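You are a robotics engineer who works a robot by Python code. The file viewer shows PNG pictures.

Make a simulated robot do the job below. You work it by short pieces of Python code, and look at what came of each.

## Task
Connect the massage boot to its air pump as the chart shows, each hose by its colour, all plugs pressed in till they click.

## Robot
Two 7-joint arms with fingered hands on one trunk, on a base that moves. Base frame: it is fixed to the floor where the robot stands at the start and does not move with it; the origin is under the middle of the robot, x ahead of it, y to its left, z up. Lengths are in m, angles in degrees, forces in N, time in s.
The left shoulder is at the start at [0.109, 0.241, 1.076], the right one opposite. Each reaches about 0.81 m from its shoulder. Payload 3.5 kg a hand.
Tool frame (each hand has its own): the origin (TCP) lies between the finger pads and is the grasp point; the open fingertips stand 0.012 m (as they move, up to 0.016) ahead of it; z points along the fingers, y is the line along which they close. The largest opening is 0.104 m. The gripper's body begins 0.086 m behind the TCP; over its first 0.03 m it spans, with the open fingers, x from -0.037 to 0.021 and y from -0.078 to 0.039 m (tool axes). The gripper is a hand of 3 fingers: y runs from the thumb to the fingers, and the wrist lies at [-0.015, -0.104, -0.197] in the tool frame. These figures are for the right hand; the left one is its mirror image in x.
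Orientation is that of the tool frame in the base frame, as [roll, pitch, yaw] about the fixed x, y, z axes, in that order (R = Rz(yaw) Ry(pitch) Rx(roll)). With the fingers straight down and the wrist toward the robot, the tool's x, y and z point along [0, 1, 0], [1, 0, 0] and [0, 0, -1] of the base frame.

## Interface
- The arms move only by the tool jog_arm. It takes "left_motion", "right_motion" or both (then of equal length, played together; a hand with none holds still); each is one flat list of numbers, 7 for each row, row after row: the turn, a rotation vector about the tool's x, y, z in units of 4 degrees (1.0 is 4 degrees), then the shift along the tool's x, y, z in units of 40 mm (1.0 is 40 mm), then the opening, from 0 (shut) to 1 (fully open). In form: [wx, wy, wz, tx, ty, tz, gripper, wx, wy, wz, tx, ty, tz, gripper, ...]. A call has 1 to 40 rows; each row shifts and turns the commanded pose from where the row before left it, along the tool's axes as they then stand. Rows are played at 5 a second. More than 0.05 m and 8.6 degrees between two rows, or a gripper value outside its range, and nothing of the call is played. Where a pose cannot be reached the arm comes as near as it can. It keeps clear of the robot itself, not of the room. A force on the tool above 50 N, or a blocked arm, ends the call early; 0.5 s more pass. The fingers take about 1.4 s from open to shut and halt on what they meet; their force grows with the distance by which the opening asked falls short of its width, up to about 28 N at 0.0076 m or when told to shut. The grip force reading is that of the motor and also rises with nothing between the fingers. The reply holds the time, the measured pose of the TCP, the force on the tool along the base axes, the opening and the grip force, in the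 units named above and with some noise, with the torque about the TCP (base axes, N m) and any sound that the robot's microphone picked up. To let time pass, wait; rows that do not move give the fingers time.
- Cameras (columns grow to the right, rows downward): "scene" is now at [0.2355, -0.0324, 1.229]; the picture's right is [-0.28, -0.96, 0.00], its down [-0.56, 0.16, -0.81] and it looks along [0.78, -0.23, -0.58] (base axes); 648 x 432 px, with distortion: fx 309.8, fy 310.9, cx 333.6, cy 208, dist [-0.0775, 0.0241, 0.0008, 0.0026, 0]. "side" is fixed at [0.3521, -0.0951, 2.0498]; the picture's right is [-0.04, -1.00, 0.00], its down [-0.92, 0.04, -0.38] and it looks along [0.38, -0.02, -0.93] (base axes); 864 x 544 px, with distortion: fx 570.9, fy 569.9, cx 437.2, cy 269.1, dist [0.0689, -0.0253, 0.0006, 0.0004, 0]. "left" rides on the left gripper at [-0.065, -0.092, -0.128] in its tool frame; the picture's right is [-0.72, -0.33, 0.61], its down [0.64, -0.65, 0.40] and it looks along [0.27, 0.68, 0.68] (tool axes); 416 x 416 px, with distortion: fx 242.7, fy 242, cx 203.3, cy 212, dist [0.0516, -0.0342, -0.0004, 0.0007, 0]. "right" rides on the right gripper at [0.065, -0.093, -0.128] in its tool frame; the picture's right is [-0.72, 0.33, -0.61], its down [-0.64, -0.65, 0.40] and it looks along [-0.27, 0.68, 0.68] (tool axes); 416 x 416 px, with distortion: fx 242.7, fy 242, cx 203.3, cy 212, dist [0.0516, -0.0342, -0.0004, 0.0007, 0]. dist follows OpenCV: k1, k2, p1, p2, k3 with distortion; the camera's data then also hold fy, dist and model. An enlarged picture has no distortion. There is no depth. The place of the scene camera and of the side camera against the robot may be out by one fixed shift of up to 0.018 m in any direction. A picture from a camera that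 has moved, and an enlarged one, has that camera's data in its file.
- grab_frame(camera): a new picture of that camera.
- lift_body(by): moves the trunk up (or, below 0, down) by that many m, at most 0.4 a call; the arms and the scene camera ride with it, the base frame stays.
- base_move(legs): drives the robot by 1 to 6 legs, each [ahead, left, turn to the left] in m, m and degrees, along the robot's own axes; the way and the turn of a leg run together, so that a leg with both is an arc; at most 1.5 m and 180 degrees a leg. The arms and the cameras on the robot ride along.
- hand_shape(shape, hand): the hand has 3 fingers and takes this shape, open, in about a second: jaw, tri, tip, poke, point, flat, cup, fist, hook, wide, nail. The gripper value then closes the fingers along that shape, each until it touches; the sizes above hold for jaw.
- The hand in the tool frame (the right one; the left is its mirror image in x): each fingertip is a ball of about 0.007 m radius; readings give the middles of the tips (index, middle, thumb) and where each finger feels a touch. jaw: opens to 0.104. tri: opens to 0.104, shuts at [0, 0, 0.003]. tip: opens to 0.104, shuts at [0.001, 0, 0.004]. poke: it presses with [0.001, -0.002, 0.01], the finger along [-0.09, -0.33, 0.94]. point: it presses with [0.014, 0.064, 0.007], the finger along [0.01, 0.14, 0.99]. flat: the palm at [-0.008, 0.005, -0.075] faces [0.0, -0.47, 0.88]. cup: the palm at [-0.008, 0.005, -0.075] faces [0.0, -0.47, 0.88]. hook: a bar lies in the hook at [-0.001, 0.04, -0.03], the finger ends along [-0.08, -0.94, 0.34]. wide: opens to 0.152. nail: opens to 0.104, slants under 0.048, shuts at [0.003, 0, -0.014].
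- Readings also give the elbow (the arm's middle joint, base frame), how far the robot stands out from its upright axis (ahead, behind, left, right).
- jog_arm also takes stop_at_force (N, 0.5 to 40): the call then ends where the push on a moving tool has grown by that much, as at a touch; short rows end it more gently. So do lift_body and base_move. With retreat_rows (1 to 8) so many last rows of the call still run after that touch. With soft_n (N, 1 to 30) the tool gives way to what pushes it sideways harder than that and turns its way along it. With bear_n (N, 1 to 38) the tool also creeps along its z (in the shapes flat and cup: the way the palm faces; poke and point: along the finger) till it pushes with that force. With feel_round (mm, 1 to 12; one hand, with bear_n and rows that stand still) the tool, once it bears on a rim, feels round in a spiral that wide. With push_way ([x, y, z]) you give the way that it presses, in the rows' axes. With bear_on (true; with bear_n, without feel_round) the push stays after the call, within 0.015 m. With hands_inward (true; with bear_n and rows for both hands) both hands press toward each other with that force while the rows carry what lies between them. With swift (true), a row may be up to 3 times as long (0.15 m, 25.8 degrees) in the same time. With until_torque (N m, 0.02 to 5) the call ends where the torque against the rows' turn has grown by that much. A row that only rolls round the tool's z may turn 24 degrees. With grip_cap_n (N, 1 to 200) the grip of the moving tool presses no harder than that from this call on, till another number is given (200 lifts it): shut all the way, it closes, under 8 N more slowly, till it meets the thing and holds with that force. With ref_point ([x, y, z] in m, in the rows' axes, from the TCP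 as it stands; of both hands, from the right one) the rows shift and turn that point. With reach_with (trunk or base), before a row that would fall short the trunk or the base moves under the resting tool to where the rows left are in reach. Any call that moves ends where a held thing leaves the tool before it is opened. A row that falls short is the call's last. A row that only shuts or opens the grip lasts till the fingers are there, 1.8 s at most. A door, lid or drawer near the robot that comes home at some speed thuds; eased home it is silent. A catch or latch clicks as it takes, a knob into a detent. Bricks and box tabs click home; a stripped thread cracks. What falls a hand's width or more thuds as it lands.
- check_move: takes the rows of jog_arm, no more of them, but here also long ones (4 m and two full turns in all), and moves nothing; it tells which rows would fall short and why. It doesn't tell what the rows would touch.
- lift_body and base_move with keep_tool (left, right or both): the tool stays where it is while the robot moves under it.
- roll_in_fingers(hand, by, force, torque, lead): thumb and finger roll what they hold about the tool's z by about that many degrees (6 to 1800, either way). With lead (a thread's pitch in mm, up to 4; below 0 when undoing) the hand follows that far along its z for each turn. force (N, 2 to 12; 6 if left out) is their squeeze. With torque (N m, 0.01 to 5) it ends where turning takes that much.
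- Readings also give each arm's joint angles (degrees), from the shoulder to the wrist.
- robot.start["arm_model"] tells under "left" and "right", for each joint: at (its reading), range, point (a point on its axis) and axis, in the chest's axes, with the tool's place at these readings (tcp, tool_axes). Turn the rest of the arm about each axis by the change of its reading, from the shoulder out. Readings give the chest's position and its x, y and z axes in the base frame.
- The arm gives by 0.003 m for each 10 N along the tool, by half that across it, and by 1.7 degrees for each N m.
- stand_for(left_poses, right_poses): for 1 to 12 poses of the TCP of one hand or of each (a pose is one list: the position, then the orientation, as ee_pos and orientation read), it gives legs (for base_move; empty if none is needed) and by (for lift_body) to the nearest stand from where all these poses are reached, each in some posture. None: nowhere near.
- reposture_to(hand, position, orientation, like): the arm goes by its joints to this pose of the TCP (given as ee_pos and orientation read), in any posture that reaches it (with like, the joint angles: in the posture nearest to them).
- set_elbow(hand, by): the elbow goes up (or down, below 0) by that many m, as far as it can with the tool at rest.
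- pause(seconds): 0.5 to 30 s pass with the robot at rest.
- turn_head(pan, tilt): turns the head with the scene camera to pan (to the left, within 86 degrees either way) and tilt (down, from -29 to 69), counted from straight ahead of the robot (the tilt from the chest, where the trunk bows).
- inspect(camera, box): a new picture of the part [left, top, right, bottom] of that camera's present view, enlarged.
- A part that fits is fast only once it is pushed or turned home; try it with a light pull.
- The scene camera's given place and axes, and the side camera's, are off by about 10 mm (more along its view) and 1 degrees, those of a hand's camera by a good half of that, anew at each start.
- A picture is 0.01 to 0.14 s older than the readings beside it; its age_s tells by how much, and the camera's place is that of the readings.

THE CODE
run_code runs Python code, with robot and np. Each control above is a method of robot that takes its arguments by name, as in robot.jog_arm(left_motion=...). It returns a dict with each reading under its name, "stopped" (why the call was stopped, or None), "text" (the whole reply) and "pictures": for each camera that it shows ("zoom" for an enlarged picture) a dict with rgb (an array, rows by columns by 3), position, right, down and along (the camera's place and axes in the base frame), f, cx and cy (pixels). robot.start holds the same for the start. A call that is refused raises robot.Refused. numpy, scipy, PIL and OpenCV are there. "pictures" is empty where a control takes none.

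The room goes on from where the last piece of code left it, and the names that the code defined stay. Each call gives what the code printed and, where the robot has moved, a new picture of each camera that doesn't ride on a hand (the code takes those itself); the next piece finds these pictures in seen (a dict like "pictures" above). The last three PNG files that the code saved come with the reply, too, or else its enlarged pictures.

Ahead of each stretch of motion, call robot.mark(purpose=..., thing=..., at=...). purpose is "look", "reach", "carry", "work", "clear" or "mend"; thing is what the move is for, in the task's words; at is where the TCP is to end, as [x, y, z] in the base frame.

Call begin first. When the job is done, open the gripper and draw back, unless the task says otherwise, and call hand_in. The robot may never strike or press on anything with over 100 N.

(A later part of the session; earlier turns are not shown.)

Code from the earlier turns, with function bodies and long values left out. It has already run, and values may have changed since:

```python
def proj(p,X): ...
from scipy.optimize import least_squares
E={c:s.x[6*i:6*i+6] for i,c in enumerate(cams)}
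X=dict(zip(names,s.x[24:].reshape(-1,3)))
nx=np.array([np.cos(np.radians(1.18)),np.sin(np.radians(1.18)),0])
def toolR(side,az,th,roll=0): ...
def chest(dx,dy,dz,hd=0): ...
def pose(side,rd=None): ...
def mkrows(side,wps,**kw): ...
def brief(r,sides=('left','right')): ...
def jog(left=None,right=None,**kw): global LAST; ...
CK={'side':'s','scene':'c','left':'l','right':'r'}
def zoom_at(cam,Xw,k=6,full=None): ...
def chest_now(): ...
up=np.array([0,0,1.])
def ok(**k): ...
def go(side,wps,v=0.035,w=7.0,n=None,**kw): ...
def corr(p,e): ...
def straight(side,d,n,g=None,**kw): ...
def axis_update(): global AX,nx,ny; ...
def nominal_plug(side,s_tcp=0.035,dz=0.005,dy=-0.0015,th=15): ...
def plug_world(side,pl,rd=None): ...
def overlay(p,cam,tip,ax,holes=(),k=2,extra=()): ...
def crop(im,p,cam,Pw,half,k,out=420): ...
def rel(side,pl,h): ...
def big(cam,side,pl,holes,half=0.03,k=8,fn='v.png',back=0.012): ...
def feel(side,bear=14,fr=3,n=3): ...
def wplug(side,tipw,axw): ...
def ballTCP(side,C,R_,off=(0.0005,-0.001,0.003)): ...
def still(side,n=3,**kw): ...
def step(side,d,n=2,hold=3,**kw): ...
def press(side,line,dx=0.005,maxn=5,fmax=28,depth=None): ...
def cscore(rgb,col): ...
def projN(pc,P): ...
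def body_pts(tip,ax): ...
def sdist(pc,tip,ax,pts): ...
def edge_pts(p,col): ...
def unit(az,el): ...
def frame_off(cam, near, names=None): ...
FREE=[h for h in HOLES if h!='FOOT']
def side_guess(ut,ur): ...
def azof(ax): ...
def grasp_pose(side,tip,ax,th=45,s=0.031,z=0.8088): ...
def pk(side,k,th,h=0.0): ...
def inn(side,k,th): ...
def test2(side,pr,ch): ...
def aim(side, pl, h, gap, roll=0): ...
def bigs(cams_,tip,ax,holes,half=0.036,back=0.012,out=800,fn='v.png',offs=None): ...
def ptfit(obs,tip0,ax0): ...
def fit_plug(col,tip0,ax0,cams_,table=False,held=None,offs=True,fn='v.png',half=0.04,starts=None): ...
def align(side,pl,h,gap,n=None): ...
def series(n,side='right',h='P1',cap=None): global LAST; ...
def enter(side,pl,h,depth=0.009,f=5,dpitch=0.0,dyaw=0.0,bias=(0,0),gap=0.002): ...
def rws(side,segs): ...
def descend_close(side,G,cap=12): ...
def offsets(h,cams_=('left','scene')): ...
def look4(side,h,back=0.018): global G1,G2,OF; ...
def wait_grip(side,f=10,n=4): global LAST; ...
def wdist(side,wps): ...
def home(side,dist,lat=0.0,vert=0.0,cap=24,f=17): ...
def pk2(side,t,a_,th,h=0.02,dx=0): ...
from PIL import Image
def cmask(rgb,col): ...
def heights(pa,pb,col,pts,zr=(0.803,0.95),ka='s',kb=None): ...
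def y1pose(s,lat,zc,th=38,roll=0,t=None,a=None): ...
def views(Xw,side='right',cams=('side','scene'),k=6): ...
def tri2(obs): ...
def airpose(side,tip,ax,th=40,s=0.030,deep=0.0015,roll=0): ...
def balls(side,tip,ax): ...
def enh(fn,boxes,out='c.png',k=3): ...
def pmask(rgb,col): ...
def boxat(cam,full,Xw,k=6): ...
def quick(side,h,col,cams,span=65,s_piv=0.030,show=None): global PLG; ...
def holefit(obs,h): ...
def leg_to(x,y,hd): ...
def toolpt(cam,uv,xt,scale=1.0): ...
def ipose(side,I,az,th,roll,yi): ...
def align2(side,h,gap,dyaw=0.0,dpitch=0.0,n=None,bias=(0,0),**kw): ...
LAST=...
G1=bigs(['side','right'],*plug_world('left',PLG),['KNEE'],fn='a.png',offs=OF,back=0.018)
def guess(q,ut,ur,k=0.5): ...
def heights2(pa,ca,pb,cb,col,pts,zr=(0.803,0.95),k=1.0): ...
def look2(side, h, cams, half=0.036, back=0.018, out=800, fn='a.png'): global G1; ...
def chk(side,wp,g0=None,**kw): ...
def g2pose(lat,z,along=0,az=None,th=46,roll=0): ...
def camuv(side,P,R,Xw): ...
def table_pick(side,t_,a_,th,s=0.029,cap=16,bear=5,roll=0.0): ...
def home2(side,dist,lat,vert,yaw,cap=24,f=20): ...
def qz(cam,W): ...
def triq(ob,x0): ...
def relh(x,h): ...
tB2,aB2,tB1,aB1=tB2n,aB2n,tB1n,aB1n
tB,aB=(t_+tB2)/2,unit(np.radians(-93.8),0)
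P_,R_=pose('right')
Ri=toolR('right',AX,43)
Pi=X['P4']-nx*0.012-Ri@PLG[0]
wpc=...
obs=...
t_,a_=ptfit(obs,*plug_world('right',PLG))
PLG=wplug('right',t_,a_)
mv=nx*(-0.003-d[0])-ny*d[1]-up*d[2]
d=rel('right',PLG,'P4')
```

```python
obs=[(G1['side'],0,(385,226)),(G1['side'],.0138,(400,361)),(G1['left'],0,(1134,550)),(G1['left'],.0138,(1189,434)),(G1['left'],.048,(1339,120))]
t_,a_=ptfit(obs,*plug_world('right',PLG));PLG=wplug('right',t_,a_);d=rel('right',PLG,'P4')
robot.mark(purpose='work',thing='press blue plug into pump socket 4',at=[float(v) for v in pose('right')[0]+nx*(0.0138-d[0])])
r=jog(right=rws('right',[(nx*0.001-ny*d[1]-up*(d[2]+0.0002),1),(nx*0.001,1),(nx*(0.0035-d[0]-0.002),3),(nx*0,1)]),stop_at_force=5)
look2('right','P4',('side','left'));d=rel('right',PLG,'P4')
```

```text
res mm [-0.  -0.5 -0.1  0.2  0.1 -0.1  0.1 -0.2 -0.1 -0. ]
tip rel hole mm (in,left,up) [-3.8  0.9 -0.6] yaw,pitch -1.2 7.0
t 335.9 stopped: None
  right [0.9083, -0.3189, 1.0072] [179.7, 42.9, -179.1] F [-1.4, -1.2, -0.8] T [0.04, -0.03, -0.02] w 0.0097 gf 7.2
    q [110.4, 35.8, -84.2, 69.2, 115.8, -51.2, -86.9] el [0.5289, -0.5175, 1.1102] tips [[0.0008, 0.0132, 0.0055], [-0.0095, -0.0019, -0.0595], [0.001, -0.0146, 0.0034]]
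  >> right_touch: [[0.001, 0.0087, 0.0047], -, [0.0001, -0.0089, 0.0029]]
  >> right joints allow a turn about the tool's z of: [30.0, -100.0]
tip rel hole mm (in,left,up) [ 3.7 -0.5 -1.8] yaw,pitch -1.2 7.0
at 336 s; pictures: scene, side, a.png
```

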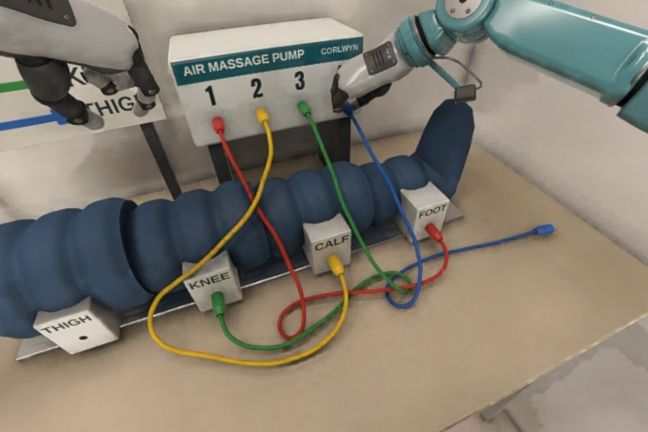

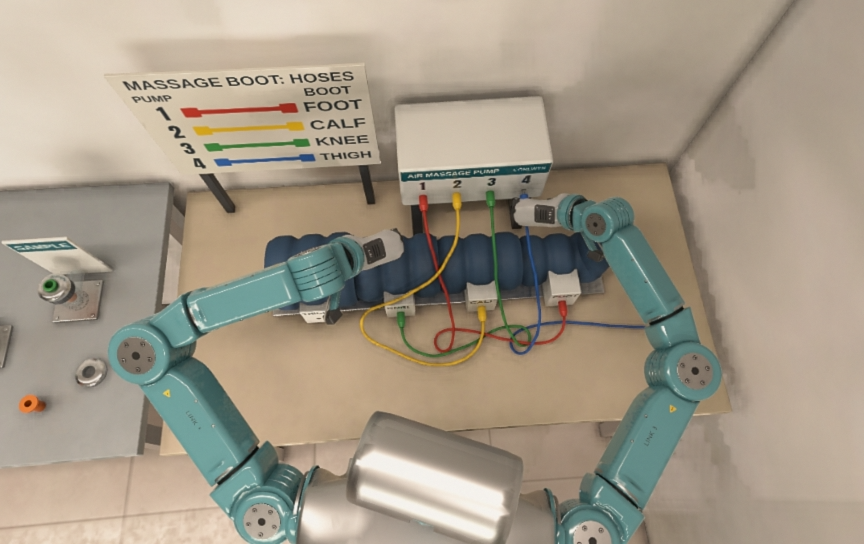

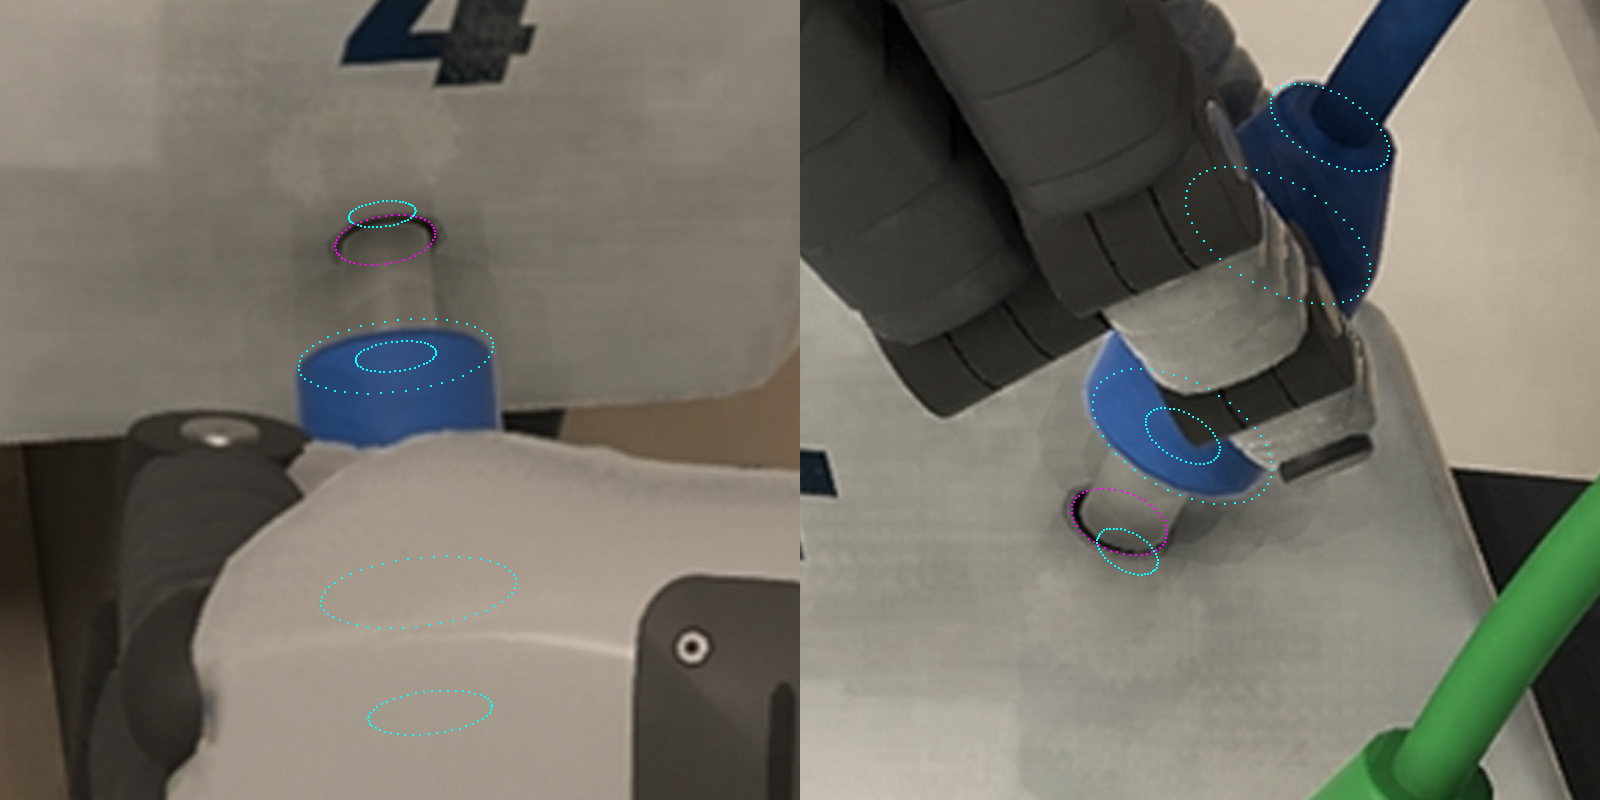

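```python
obs=[(G1['side'],.0138,(396,362)),(G1['left'],.0138,(1176,433)),(G1['left'],.048,(1331,125))]
t_,a_,x=holefit(obs,'P4');PLG=wplug('right',t_,a_)
L_=0.031-x[0];vz=L_*np.sin(np.radians(x[2]));vy=L_*np.sin(np.radians(x[1]));print(vz,vy)
r=jog(right=rws('right',[(nx*0.002+up*vz*.65+ny*vy*.65,2),(nx*0.004+up*vz*.35+ny*vy*.35,2),(nx*0,1)]),stop_at_force=7)
look2('right','P4',('side','left'))
```

```text
res [-0.2 -0.2 -0.5 -0.5  0.2  0. ] depth 2.4 yaw -2.3 pitch 9.2
0.00458439640390082 -0.0011502198302032565
t 337.2 stopped: None
  right [0.9142, -0.3195, 1.0103] [179.6, 42.6, -179.1] F [-4.1, 0.4, -1.1] T [-0.01, 0.02, 0.01] w 0.0098 gf 15.6
    q [110.5, 34.2, -83.5, 66.3, 116.3, -52.6, -88.0] el [0.5309, -0.5084, 1.1122] tips [[0.0, 0.0138, 0.0037], [-0.0095, -0.0019, -0.0595], [0.0014, -0.0137, 0.003]]
  >> right_touch: [[-0.0001, 0.0099, 0.004], -, [0.0009, -0.0078, 0.0031]]
  >> right joints allow a turn about the tool's z of: [30.0, -70.0]
at 337 s; pictures: scene, side, a.png
```

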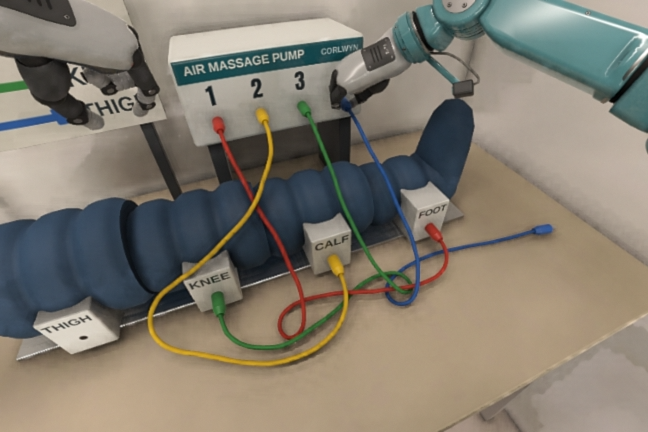

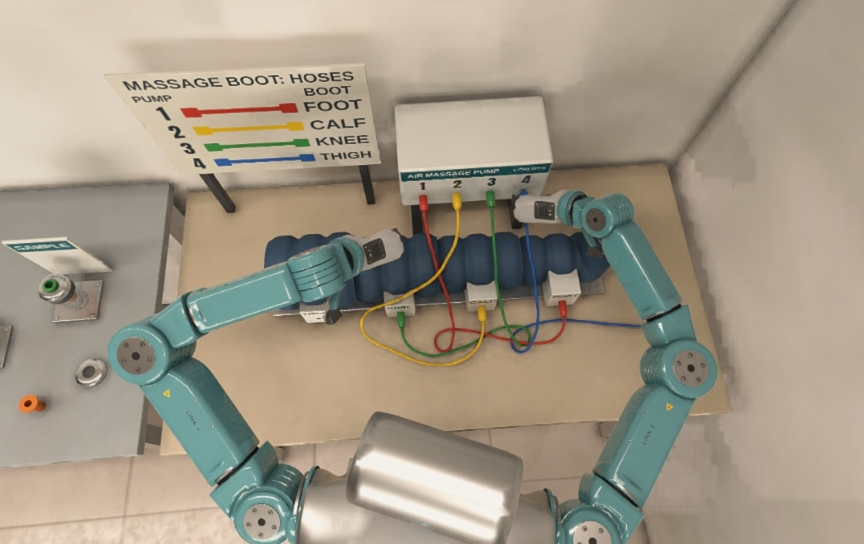

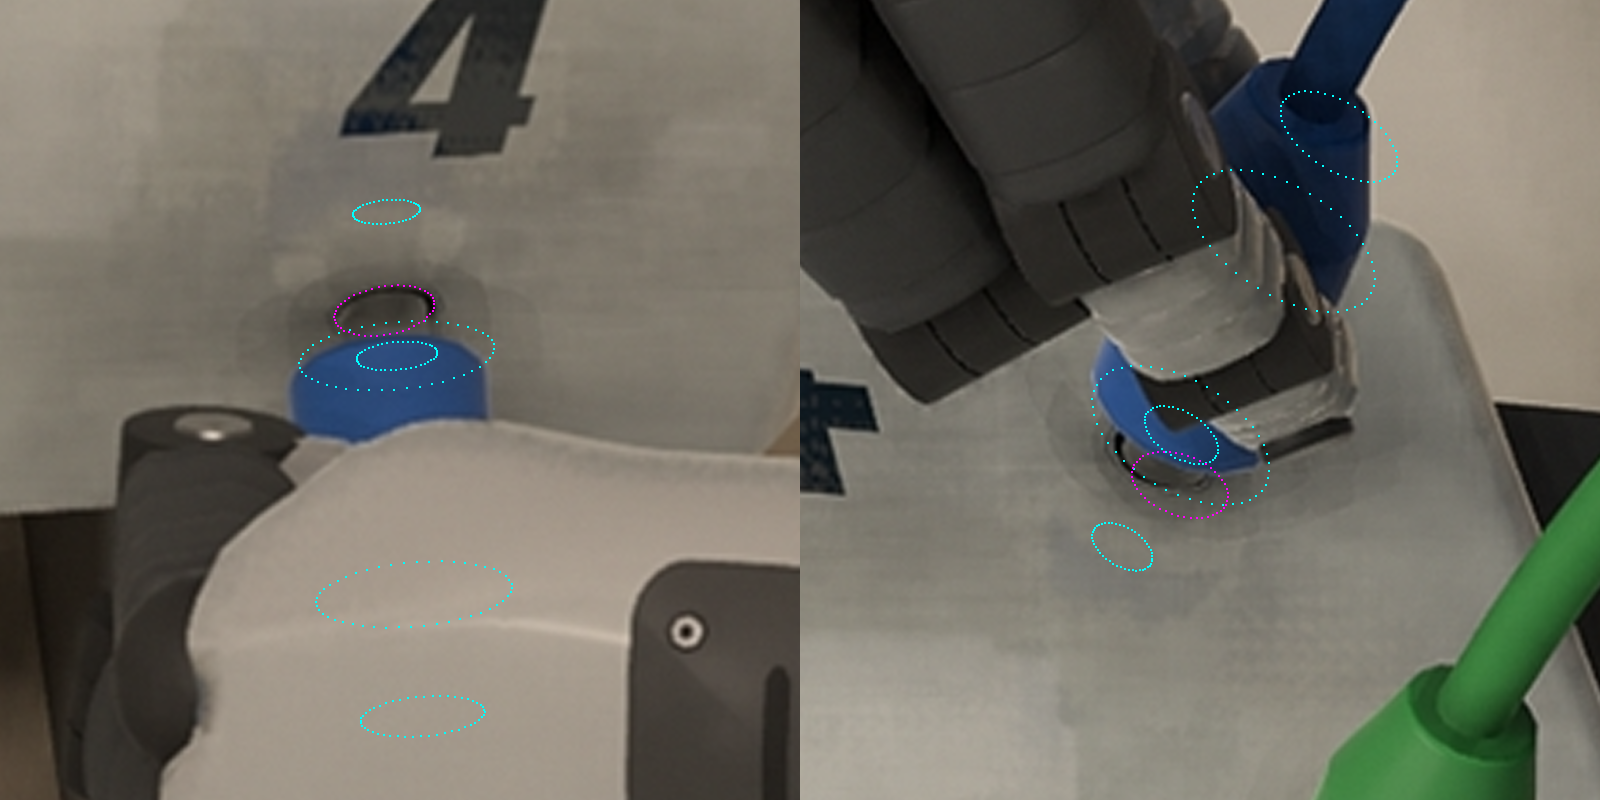

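```python
o=np.array([17,29])
obs=[(G1['side'],.0138,(388,376)),(G1['left'],.0138,np.array((1180,407))+o),(G1['left'],.048,np.array((1313,102))+o)]
t_,a_,x=holefit(obs,'P4');PLG=wplug('right',t_,a_)
L_=0.031-x[0];vz=L_*np.sin(np.radians(x[2]));vy=L_*np.sin(np.radians(x[1]));print(vz,vy)
assert abs(vz)<0.004 and abs(vy)<0.003
r=home2('right',0.0138-x[0]+0.012,vy-0.001,vz,0,cap=24,f=20)
print([l for l in r['text'].split('\n') if 'heard' in l])
look2('right','P4',('side','left'))
```

```text
res [ 0.1 -0.3  0.4 -0.2 -0.   0.1] depth 7.6 yaw -3.1 pitch 3.7
0.001521469445632327 -0.001252505502490912
t 339.9 stopped: None
  right [0.9229, -0.3193, 1.0158] [179.6, 42.3, -178.7] F [-23.4, -1.6, -0.3] T [-0.06, 0.09, 0.1] w 0.0095 gf 24.2
    q [110.1, 30.7, -82.0, 59.4, 117.4, -55.6, -91.6] el [0.5392, -0.4976, 1.1091] tips [[0.001, 0.013, 0.004], [-0.0095, -0.0019, -0.0595], [0.0053, -0.0131, 0.003]]
  >> left_mean force: [-0.36, 0.13, -0.34]
  >> right_mean force: [-22.64, -0.87, -0.56]
  >> right_touch: [[0.0007, 0.0098, 0.004], -, [0.0046, -0.0076, 0.003]]
  >> right joints allow a turn about the tool's z of: [30.0, -30.0]
  >> heard: snap
['heard: snap']
at 340 s; pictures: scene, side, a.png
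```

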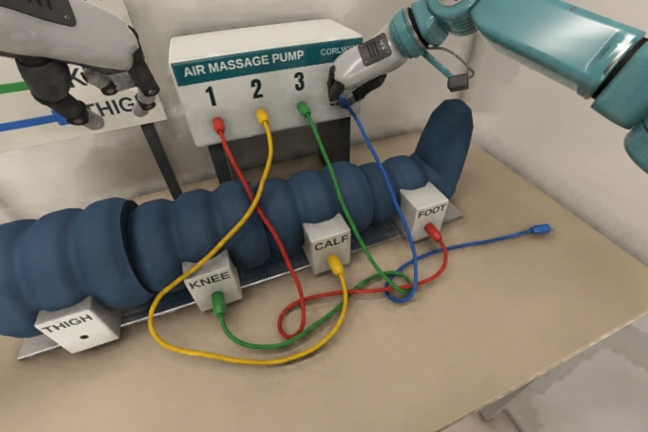

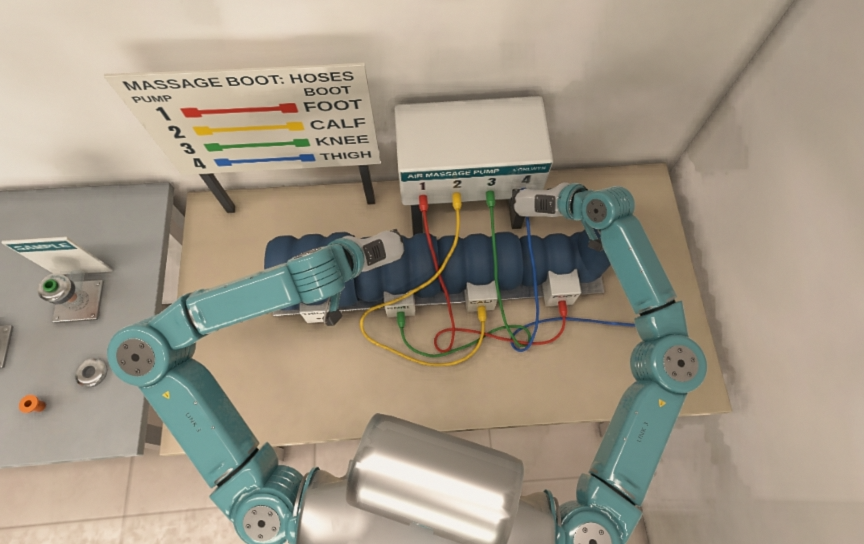

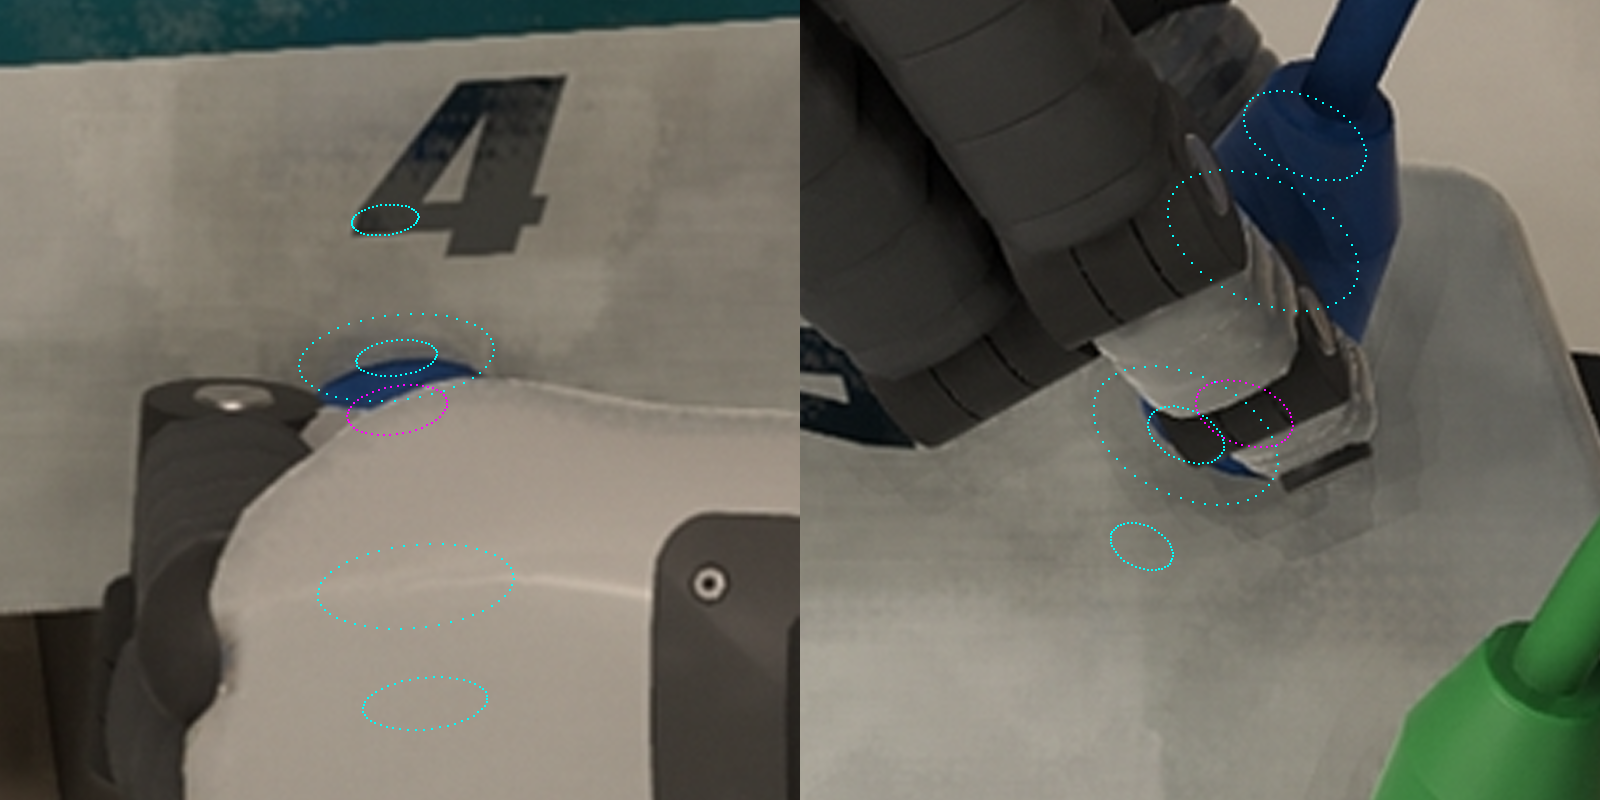

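```python
robot.mark(purpose='work',thing='light pull on blue plug in pump socket 4',at=[float(v) for v in pose('right')[0]-nx*0.006])
r=step('right',-nx*0.017,n=3,hold=2)
p=zoom_at('side',np.array([0.67,-0.32,0.82]),k=5);Image.fromarray(p['rgb']).save('b.png')
p=zoom_at('scene',np.array([0.67,-0.32,0.82]),k=4);Image.fromarray(p['rgb']).resize((972,648)).save('c.png')
p=zoom_at('left',np.array([0.67,-0.32,0.82]),k=2.5)
if p is not None: Image.fromarray(p['rgb']).resize((832,832)).save('a.png')
```

```text
t 341.1 stopped: None
  right [0.9199, -0.3204, 1.0117] [179.7, 43.1, -179.3] F [7.3, 0.9, -0.8] T [-0.04, 0.0, -0.02] w 0.0085 gf 23.5
    q [109.9, 33.5, -82.2, 64.7, 115.6, -53.2, -88.9] el [0.5335, -0.5076, 1.1106] tips [[-0.0001, 0.0137, 0.0051], [-0.0095, -0.0019, -0.0595], [0.0011, -0.0131, 0.0032]]
  >> left_mean force: [-0.02, -0.17, -0.25]
  >> right_mean force: [7.5, 0.7, -1.13]
  >> right_touch: [[0.0007, 0.0097, 0.0045], -, [0.0015, -0.0086, 0.0028]]
  >> right joints allow a turn about the tool's z of: [30.0, -60.0]
at 341 s; pictures: scene, side, b.png, c.png
```

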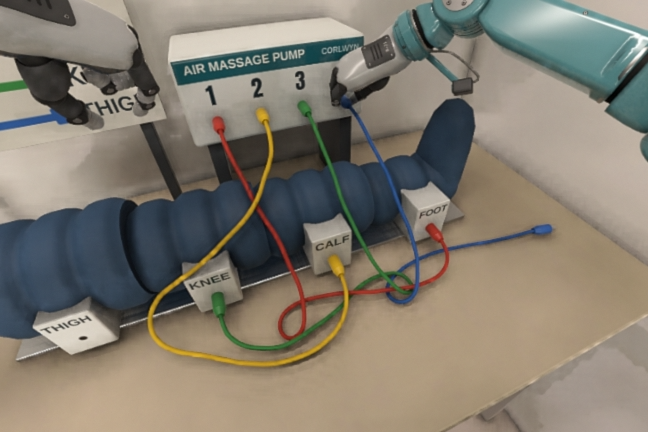

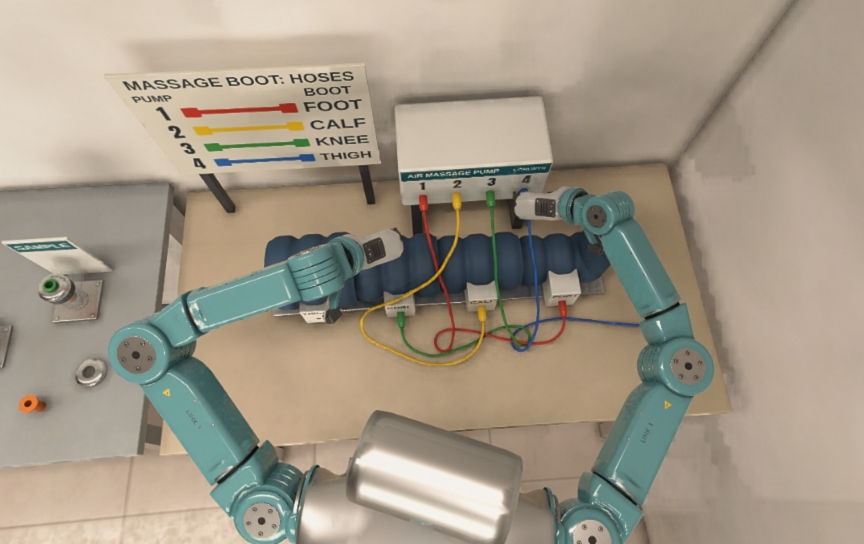

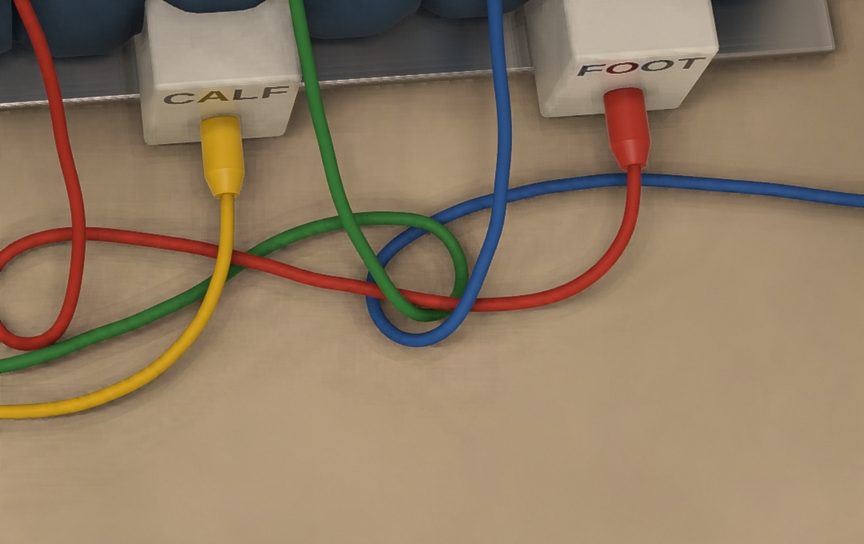

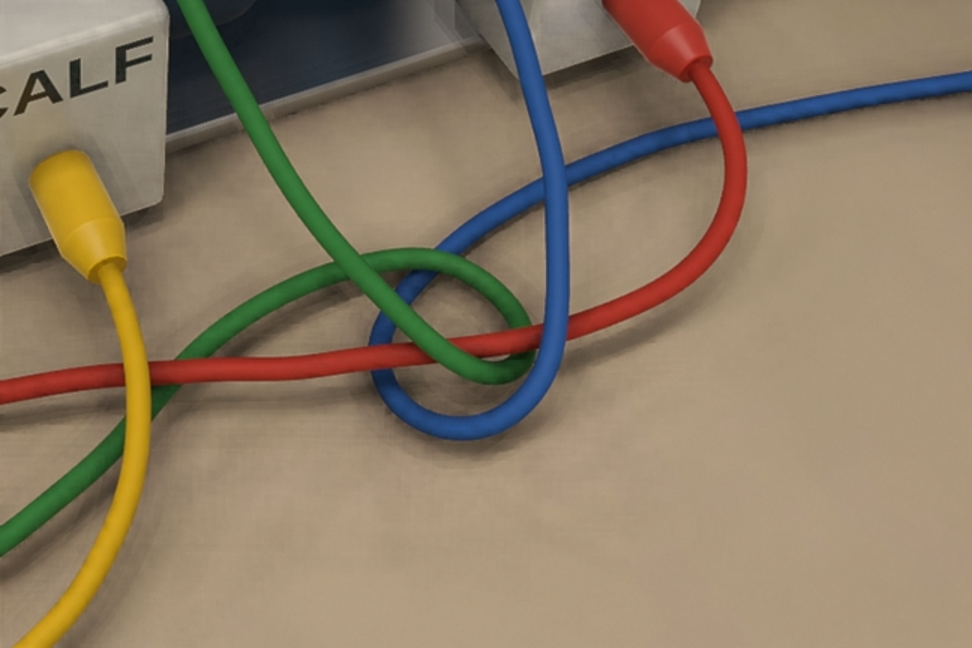

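```python
FREE.remove('P4')
full=robot.grab_frame(camera='scene')['pictures']['scene'];pc=corr(full,E[CK['scene']])
def onplane(pc,uv,z,x0):
    s=least_squares(lambda x:proj(pc,np.array([x[0],x[1],z]))-np.array(uv),x0,x_scale=.01);return np.array([*s.x,z])
c1=onplane(pc,(542,229),0.8095,[0.67,-0.63]);print(c1)
a0=unit(np.radians(-98),0)
tB1,aB1=fit_plug('B',c1+a0*0.03,a0,['scene'],table=True,offs=True,fn='a.png')
tB1,aB1=fit_plug('B',tB1,aB1,['scene'],table=True,offs=True,fn='a.png')
prs={'B1':grasp_pose('right',tB1,aB1,46,0.029),
 'pull':(np.array([0.36,-0.62,0.86]),toolR('right',-112,46)),
 't1':(np.array([0.52,-0.56,1.05]),toolR('right',-85,55)),
 't2':(np.array([0.62,-0.36,1.22]),toolR('right',-45,70)),
 't3':(np.array([0.64,-0.10,1.18]),toolR('right',-5,65)),
 't4':(np.array([0.64,0.10,1.0]),toolR('right',1,52)),
 'TH':ipose('right',X['THIGH']-nx*0.02,AX,44,0,0)}
for st in [(0.2,0.0,0),(0.18,0.02,0),(0.15,0.02,0),(0.15,0.06,0),(0.12,0.04,0),(0.15,0.06,-8),(0.12,0.06,-8),(0.15,0.02,-8)]:
    ch=chest(st[0],st[1],0,st[2]);print(st,{k:round(float(test2('right',v,ch)[3]),0) for k,v in prs.items()})
```

```text
[ 0.6846 -0.6287  0.8095]
scene frame offset mm [ 0.1 -0.3] n 1 spread [0. 0.]
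  scene inliers 352 / 401 extra offset mm [-0.   0.2]
tip [ 0.6785 -0.6554  0.8095] az -100.8 el 0.0 sd mm [0.3 0.4 4. ] deg [ 0.2 10. ]
scene frame offset mm [ 0.1 -0.3] n 1 spread [0. 0.]
  scene inliers 350 / 416 extra offset mm [0.  0.2]
tip [ 0.6785 -0.6553  0.8095] az -100.8 el 0.0 sd mm [0.3 0.4 4. ] deg [ 0.2 10. ]
(0.2, 0.0, 0) {'B1': 39.0, 'pull': -11.0, 't1': -15.0, 't2': 6.0, 't3': 5.0, 't4': 16.0, 'TH': 31.0}
(0.18, 0.02, 0) {'B1': 47.0, 'pull': 3.0, 't1': 3.0, 't2': 9.0, 't3': 7.0, 't4': 15.0, 'TH': 35.0}
(0.15, 0.02, 0) {'B1': 53.0, 'pull': 4.0, 't1': 6.0, 't2': 12.0, 't3': 11.0, 't4': 20.0, 'TH': 35.0}
(0.15, 0.06, 0) {'B1': 58.0, 'pull': 13.0, 't1': 13.0, 't2': 16.0, 't3': 11.0, 't4': 15.0, 'TH': 38.0}
(0.12, 0.04, 0) {'B1': 54.0, 'pull': 10.0, 't1': 14.0, 't2': 18.0, 't3': 16.0, 't4': 23.0, 'TH': 37.0}
(0.15, 0.06, -8) {'B1': 51.0, 'pull': 12.0, 't1': 15.0, 't2': 19.0, 't3': 17.0, 't4': 23.0, 'TH': 31.0}
(0.12, 0.06, -8) {'B1': 42.0, 'pull': 14.0, 't1': 20.0, 't2': 24.0, 't3': 22.0, 't4': 29.0, 'TH': 29.0}
(0.15, 0.02, -8) {'B1': 52.0, 'pull': 4.0, 't1': 9.0, 't2': 16.0, 't3': 18.0, 't4': 29.0, 'TH': 23.0}
at 341 s; pictures: a.png
```

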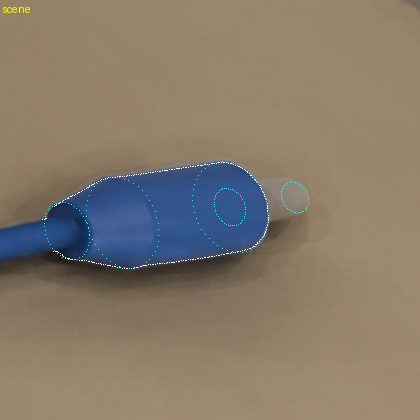

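```python
Pg,Rg=grasp_pose('right',tB1,aB1,46,0.029)
robot.mark(purpose='clear',thing='blue plug in pump socket 4',at=[0.886,-0.32,1.05])
r=jog(right=rws('right',[(nx*0.0035+up*0.0005,1)])+[0,0,0,0,0,0,0.25],grip_cap_n=200)
P_,R_=pose('right')
wp=[(P_-R_[:,2]*0.055,R_,0.25),(np.array([0.77,-0.41,1.07]),toolR('right',-25,45),0.25),(np.array([0.70,-0.56,0.98]),toolR('right',-75,46),0.23),(Pg+up*0.05,Rg,0.22)]
robot.mark(purpose='reach',thing='free plug of the blue hose',at=[float(v) for v in Pg+up*0.05])
r=go('right',wp,v=0.04,w=7.5)
print(leg_to(0.12,0.06,LAST['robot x, y, heading'][2]))
```

```text
t 342.8 stopped: None
  right [0.9198, -0.3201, 1.0139] [179.7, 42.9, -179.1] F [-0.1, -0.1, -0.6] T [-0.03, -0.01, 0.05] w 0.0278 gf 0.0
    q [109.9, 33.1, -82.0, 63.8, 115.9, -53.8, -89.3] el [0.5342, -0.5098, 1.1097] tips [[-0.0001, 0.0207, 0.0039], [-0.0079, -0.0039, -0.0479], [-0.0003, -0.0216, 0.0034]]
  >> right joints allow a turn about the tool's z of: [30.0, -50.0]
t 346.8 stopped: None
  right [0.6827, -0.6265, 0.8636] [-180.0, 46.2, 78.9] F [-0.4, -0.3, 1.0] T [-0.02, 0.0, 0.03] w 0.0247 gf 0.1
    q [113.5, 70.5, -113.9, 117.1, 29.0, -84.4, 44.2] el [0.3762, -0.6222, 1.0843] tips [[0.0003, 0.0189, 0.0034], [-0.0093, -0.0037, -0.0471], [0.0, -0.0198, 0.0032]]
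  >> right joints allow a turn about the tool's z of: [50.0, -210.0]
   err mm [-2.  -0.9  2.6] deg [-0.2  0.  -0.3]
[-0.11812456759828224, 0.12053325901890669, 0.0]
at 347 s; pictures: scene, side
```

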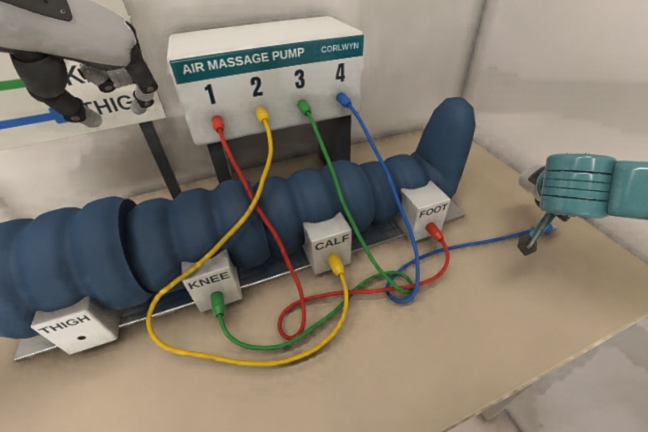

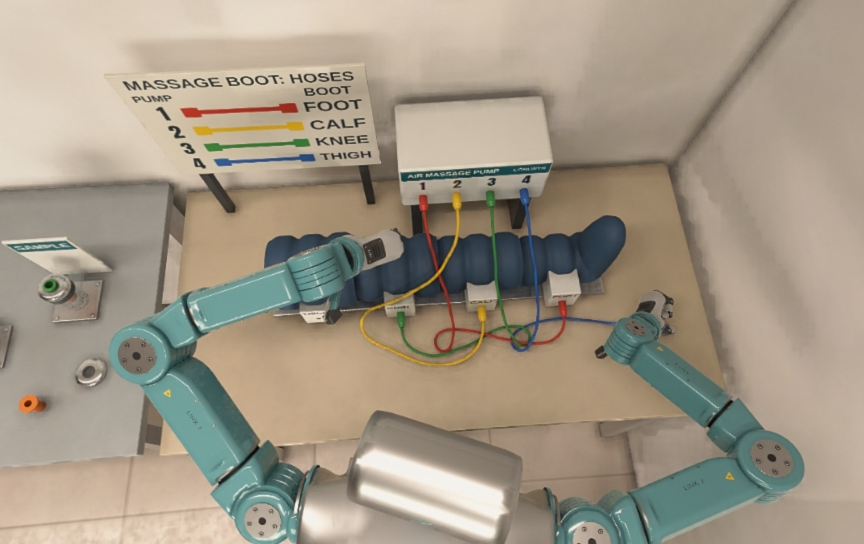

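```python
robot.mark(purpose='reach',thing='free plug of the blue hose (stand for it and the THIGH socket)',at=[float(v) for v in pose('right')[0]])
r=robot.base_move(legs=[leg_to(0.12,0.06,LAST['robot x, y, heading'][2])],keep_tool='right');LAST=r
brief(r,['left','right']);print(r['robot x, y, heading'],r['chest position'])
```

```text
t 350.7 stopped: None
  left [0.6915, 0.1118, 1.1028] [-179.6, -34.8, 14.7] F [0.3, -0.7, 0.1] T [-0.01, 0.0, 0.03] w 0.0273 gf 0.0
    q [132.6, 45.2, -85.7, 111.7, 85.7, -67.5, -5.6] el [0.4925, 0.4429, 1.1936] tips [[-0.0009, 0.0206, 0.0044], [0.0092, -0.0041, -0.047], [-0.0007, -0.0216, 0.0027]]
  right [0.6844, -0.6283, 0.8615] [-179.8, 46.2, 79.1] F [0.3, -0.7, -0.3] T [0.02, 0.02, -0.03] w 0.0247 gf 0.0
    q [108.7, 58.7, -111.2, 71.1, 38.6, -54.6, 25.5] el [0.3353, -0.465, 1.0805] tips [[0.0003, 0.0189, 0.0034], [-0.0093, -0.0037, -0.0471], [0.0, -0.0198, 0.0032]]
[0.1183, 0.0562, -7.8] [0.2098, 0.0446, 1.0837]
at 351 s; pictures: scene, side
```

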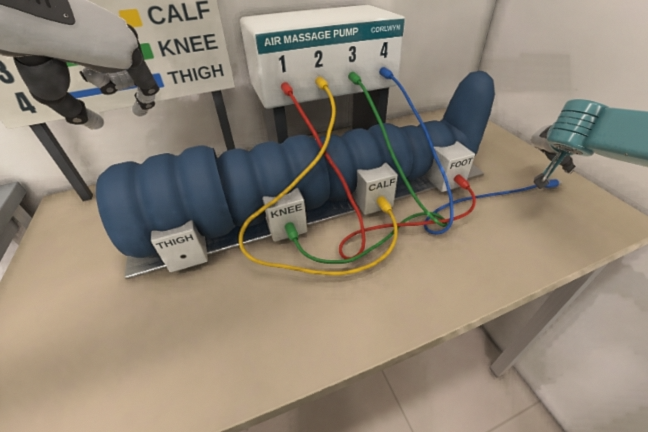

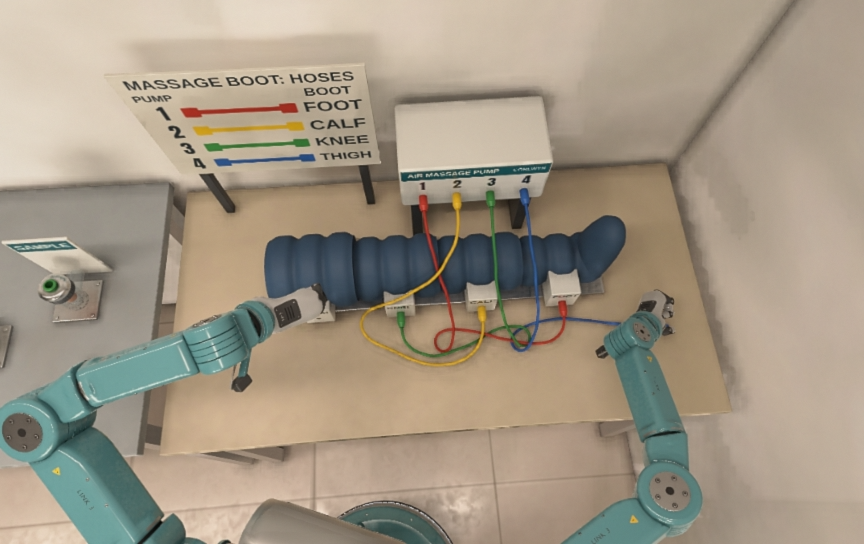

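```python
t_,a_=fit_plug('B',tB1,aB1,['right','scene'],table=True,offs=False,fn='a.png')
print(frame_off('scene',X['THIGH']))
Pg,Rg=grasp_pose('right',t_,a_,46,0.029)
wpull=[(Pg+up*0.025,Rg,0.22),(np.array([0.56,-0.64,0.85]),toolR('right',-106,46),0.22),(np.array([0.37,-0.62,0.86]),toolR('right',-115,46),0.22)]
Ri=toolR('right',AX,43);Pi=X['THIGH']-nx*0.012-Ri@np.array([-0.023,0.0003,0.025])
wtr=[(np.array([0.50,-0.55,1.05]),toolR('right',-88,55),0.22),(np.array([0.60,-0.36,1.2]),toolR('right',-48,68),0.22),(np.array([0.62,-0.10,1.16]),toolR('right',-12,63),0.22),(np.array([0.63,0.09,1.0]),toolR('right',0,52),0.22),(np.array([0.655,0.128,0.88]),toolR('right',AX,45),0.22),(Pi,Ri,0.22)]
print(wdist('right',[(Pg,Rg,0.22)]+wpull+wtr));chk('right',[(Pg,Rg,0.22)]+wpull+wtr,v=0.12,w=20)
for P_,az,th in [((0.69,0.36,0.93),10,35),((0.68,0.34,0.95),15,35),((0.66,0.33,0.95),15,30),((0.66,0.33,0.97),10,25)]:
    print(P_,az,th,camuv('left',np.array(P_),toolR('left',az,th),X['THIGH']),test2('left',(np.array(P_),toolR('left',az,th)),chest_now()))
```

```text
right inliers 414 / 504 extra offset mm [-2.   0.2]
  scene inliers 202 / 306 extra offset mm [-0.6  0.6]
tip [ 0.679  -0.6569  0.8095] az -100.5 el 0.0 sd mm [0.4 0.4 4. ] deg [ 0.2 10. ]
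scene frame offset mm [ 0.  -0.1] n 1 spread [0. 0.]
[ 0.     -0.0001]
[0.506 0.508 0.514 0.503 0.48  0.457 0.434 0.411 0.388 0.366 0.344 0.324 0.302 0.288 0.283 0.281 0.283 0.287 0.293 0.299 0.301 0.303 0.307 0.311
 0.315 0.318 0.319 0.313 0.309 0.306 0.303 0.3   0.299 0.299 0.301 0.305 0.309 0.313 0.317 0.323 0.329 0.338 0.347 0.359 0.373 0.389 0.41  0.429
 0.438]
16 0.281 every row is in reach
(0.69, 0.36, 0.93) 10 35 (array([410., 262.]), 27, array([0.55, 0.43, 1.  ])) (array([ 88.,  92., -70., 117., 102., -45., -62.]), 0.0, array([0.33, 0.58, 1.08]), 27)
(0.68, 0.34, 0.95) 15 35 (array([445., 268.]), 31, array([0.53, 0.4 , 1.02])) (array([ 92.,  91., -69., 124.,  91., -48., -45.]), 0.0, array([0.33, 0.58, 1.08]), 20)
(0.66, 0.33, 0.95) 15 30 (array([433., 309.]), 33, array([0.52, 0.39, 1.03])) (array([ 92.,  91., -68., 125.,  95., -52., -42.]), 0.0, array([0.33, 0.58, 1.09]), 19)
(0.66, 0.33, 0.97) 10 25 (array([439., 345.]), 29, array([0.53, 0.4 , 1.06])) (array([ 95.,  87., -65., 118., 106., -61., -50.]), 0.0, array([0.35, 0.57, 1.08]), 26)
at 351 s; pictures: scene, side, a.png
```

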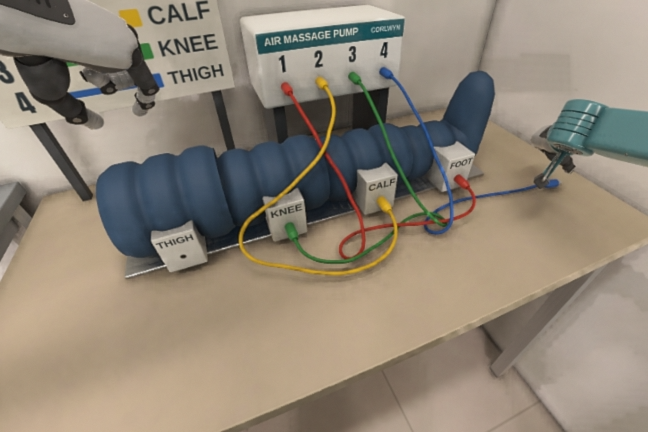

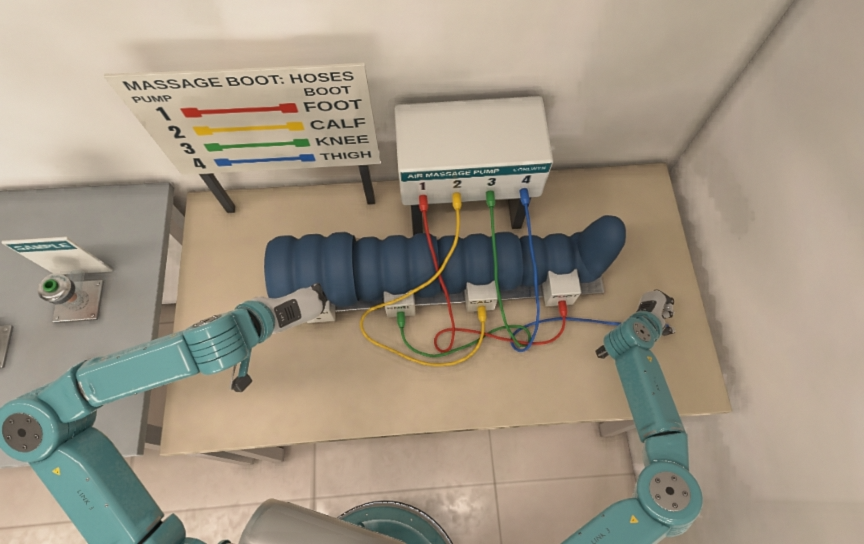

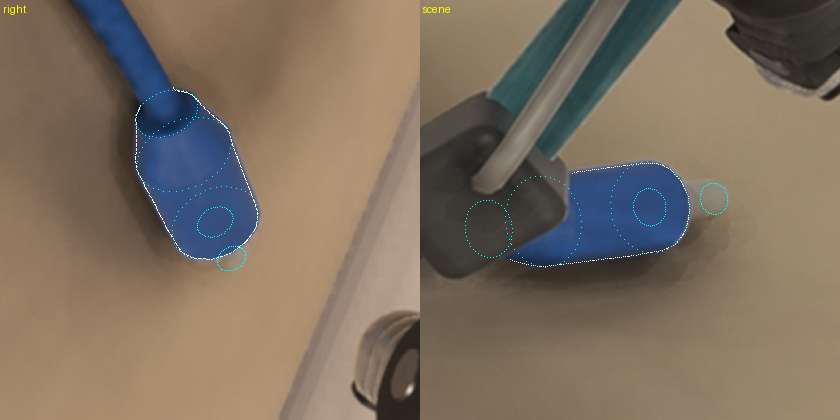

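```python
robot.mark(purpose='reach',thing='free plug of the blue hose',at=[float(v) for v in Pg+up*0.011])
rl=mkrows('left',[(np.array([0.68,0.28,1.04]),toolR('left',12,35),0.25),(np.array([0.69,0.36,0.93]),toolR('left',10,35),0.25)],n=10)
rr=mkrows('right',[(Pg+up*0.011,Rg,0.22)],n=10)
assert ok(left_motion=rl,right_motion=rr)
r=jog(left=rl,right=rr)
t_,a_=fit_plug('B',t_,a_,['side','scene','right'],table=True,offs=False,fn='a.png')
balls('right',t_,a_)
BOX={};OF={}
for cam in ('side','left','scene'):
    full=robot.grab_frame(camera=cam)['pictures'][cam];BOX[cam]=boxat(cam,full,X['THIGH']-nx*0.02,k=6 if cam!='scene' else 5)
    if cam=='left': BOX[cam]=boxat(cam,full,X['THIGH']-nx*0.02,k=5)
    if cam!='side': OF[cam]=frame_off(cam,X['THIGH'],['THIGH'])
ims=[robot.inspect(camera=c,box=BOX[c])['pictures']['zoom']['rgb'] for c in BOX]
M=Image.new('RGB',(864+544+816,544));x0=0
for im in ims:
    im=Image.fromarray(im);im=im.resize((int(im.width*544/im.height),544));M.paste(im,(x0,0));x0+=im.width
M.save('b.png')
```

```text
t 353.7 stopped: None
  left [0.69, 0.3595, 0.931] [179.9, -35.1, 10.2] F [-0.5, -0.4, 0.6] T [-0.02, 0.01, 0.01] w 0.0273 gf 0.0
    q [107.9, 91.5, -89.2, 117.2, 101.2, -45.4, -61.6] el [0.3232, 0.5765, 1.0798] tips [[-0.0009, 0.0206, 0.0044], [0.0092, -0.0041, -0.047], [-0.0007, -0.0216, 0.0027]]
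  right [0.6847, -0.6268, 0.8233] [-179.7, 46.1, 79.7] F [-0.4, -0.3, 0.2] T [0.01, -0.02, -0.02] w 0.0247 gf 0.0
    q [103.3, 57.2, -111.0, 68.5, 35.2, -51.1, 30.0] el [0.3458, -0.4585, 1.0601] tips [[0.0003, 0.0189, 0.0034], [-0.0093, -0.0037, -0.0471], [0.0, -0.0198, 0.0032]]
  >> left joints allow a turn about the tool's z of: [170.0, -30.0]
  >> right joints allow a turn about the tool's z of: [80.0, -50.0]
  side inliers 128 / 303 extra offset mm [-0.   0.1]
  scene inliers 102 / 685 extra offset mm [-0.2 -0.5]
  right inliers 264 / 454 extra offset mm [-0.2 -1.4]
tip [ 0.6786 -0.6552  0.8095] az -99.1 el 0.0 sd mm [0.1 0.1 4. ] deg [ 0.2 10. ]
  ball 0 s 0.0263 lat 0.0204 up 0.0112
  ball 2 s 0.0272 lat -0.0183 up 0.0117
left frame offset mm [-0.5 -0.9] n 1 spread [0. 0.]
scene frame offset mm [ 0.  -0.1] n 1 spread [0. 0.]
at 354 s; pictures: scene, side, a.png
```

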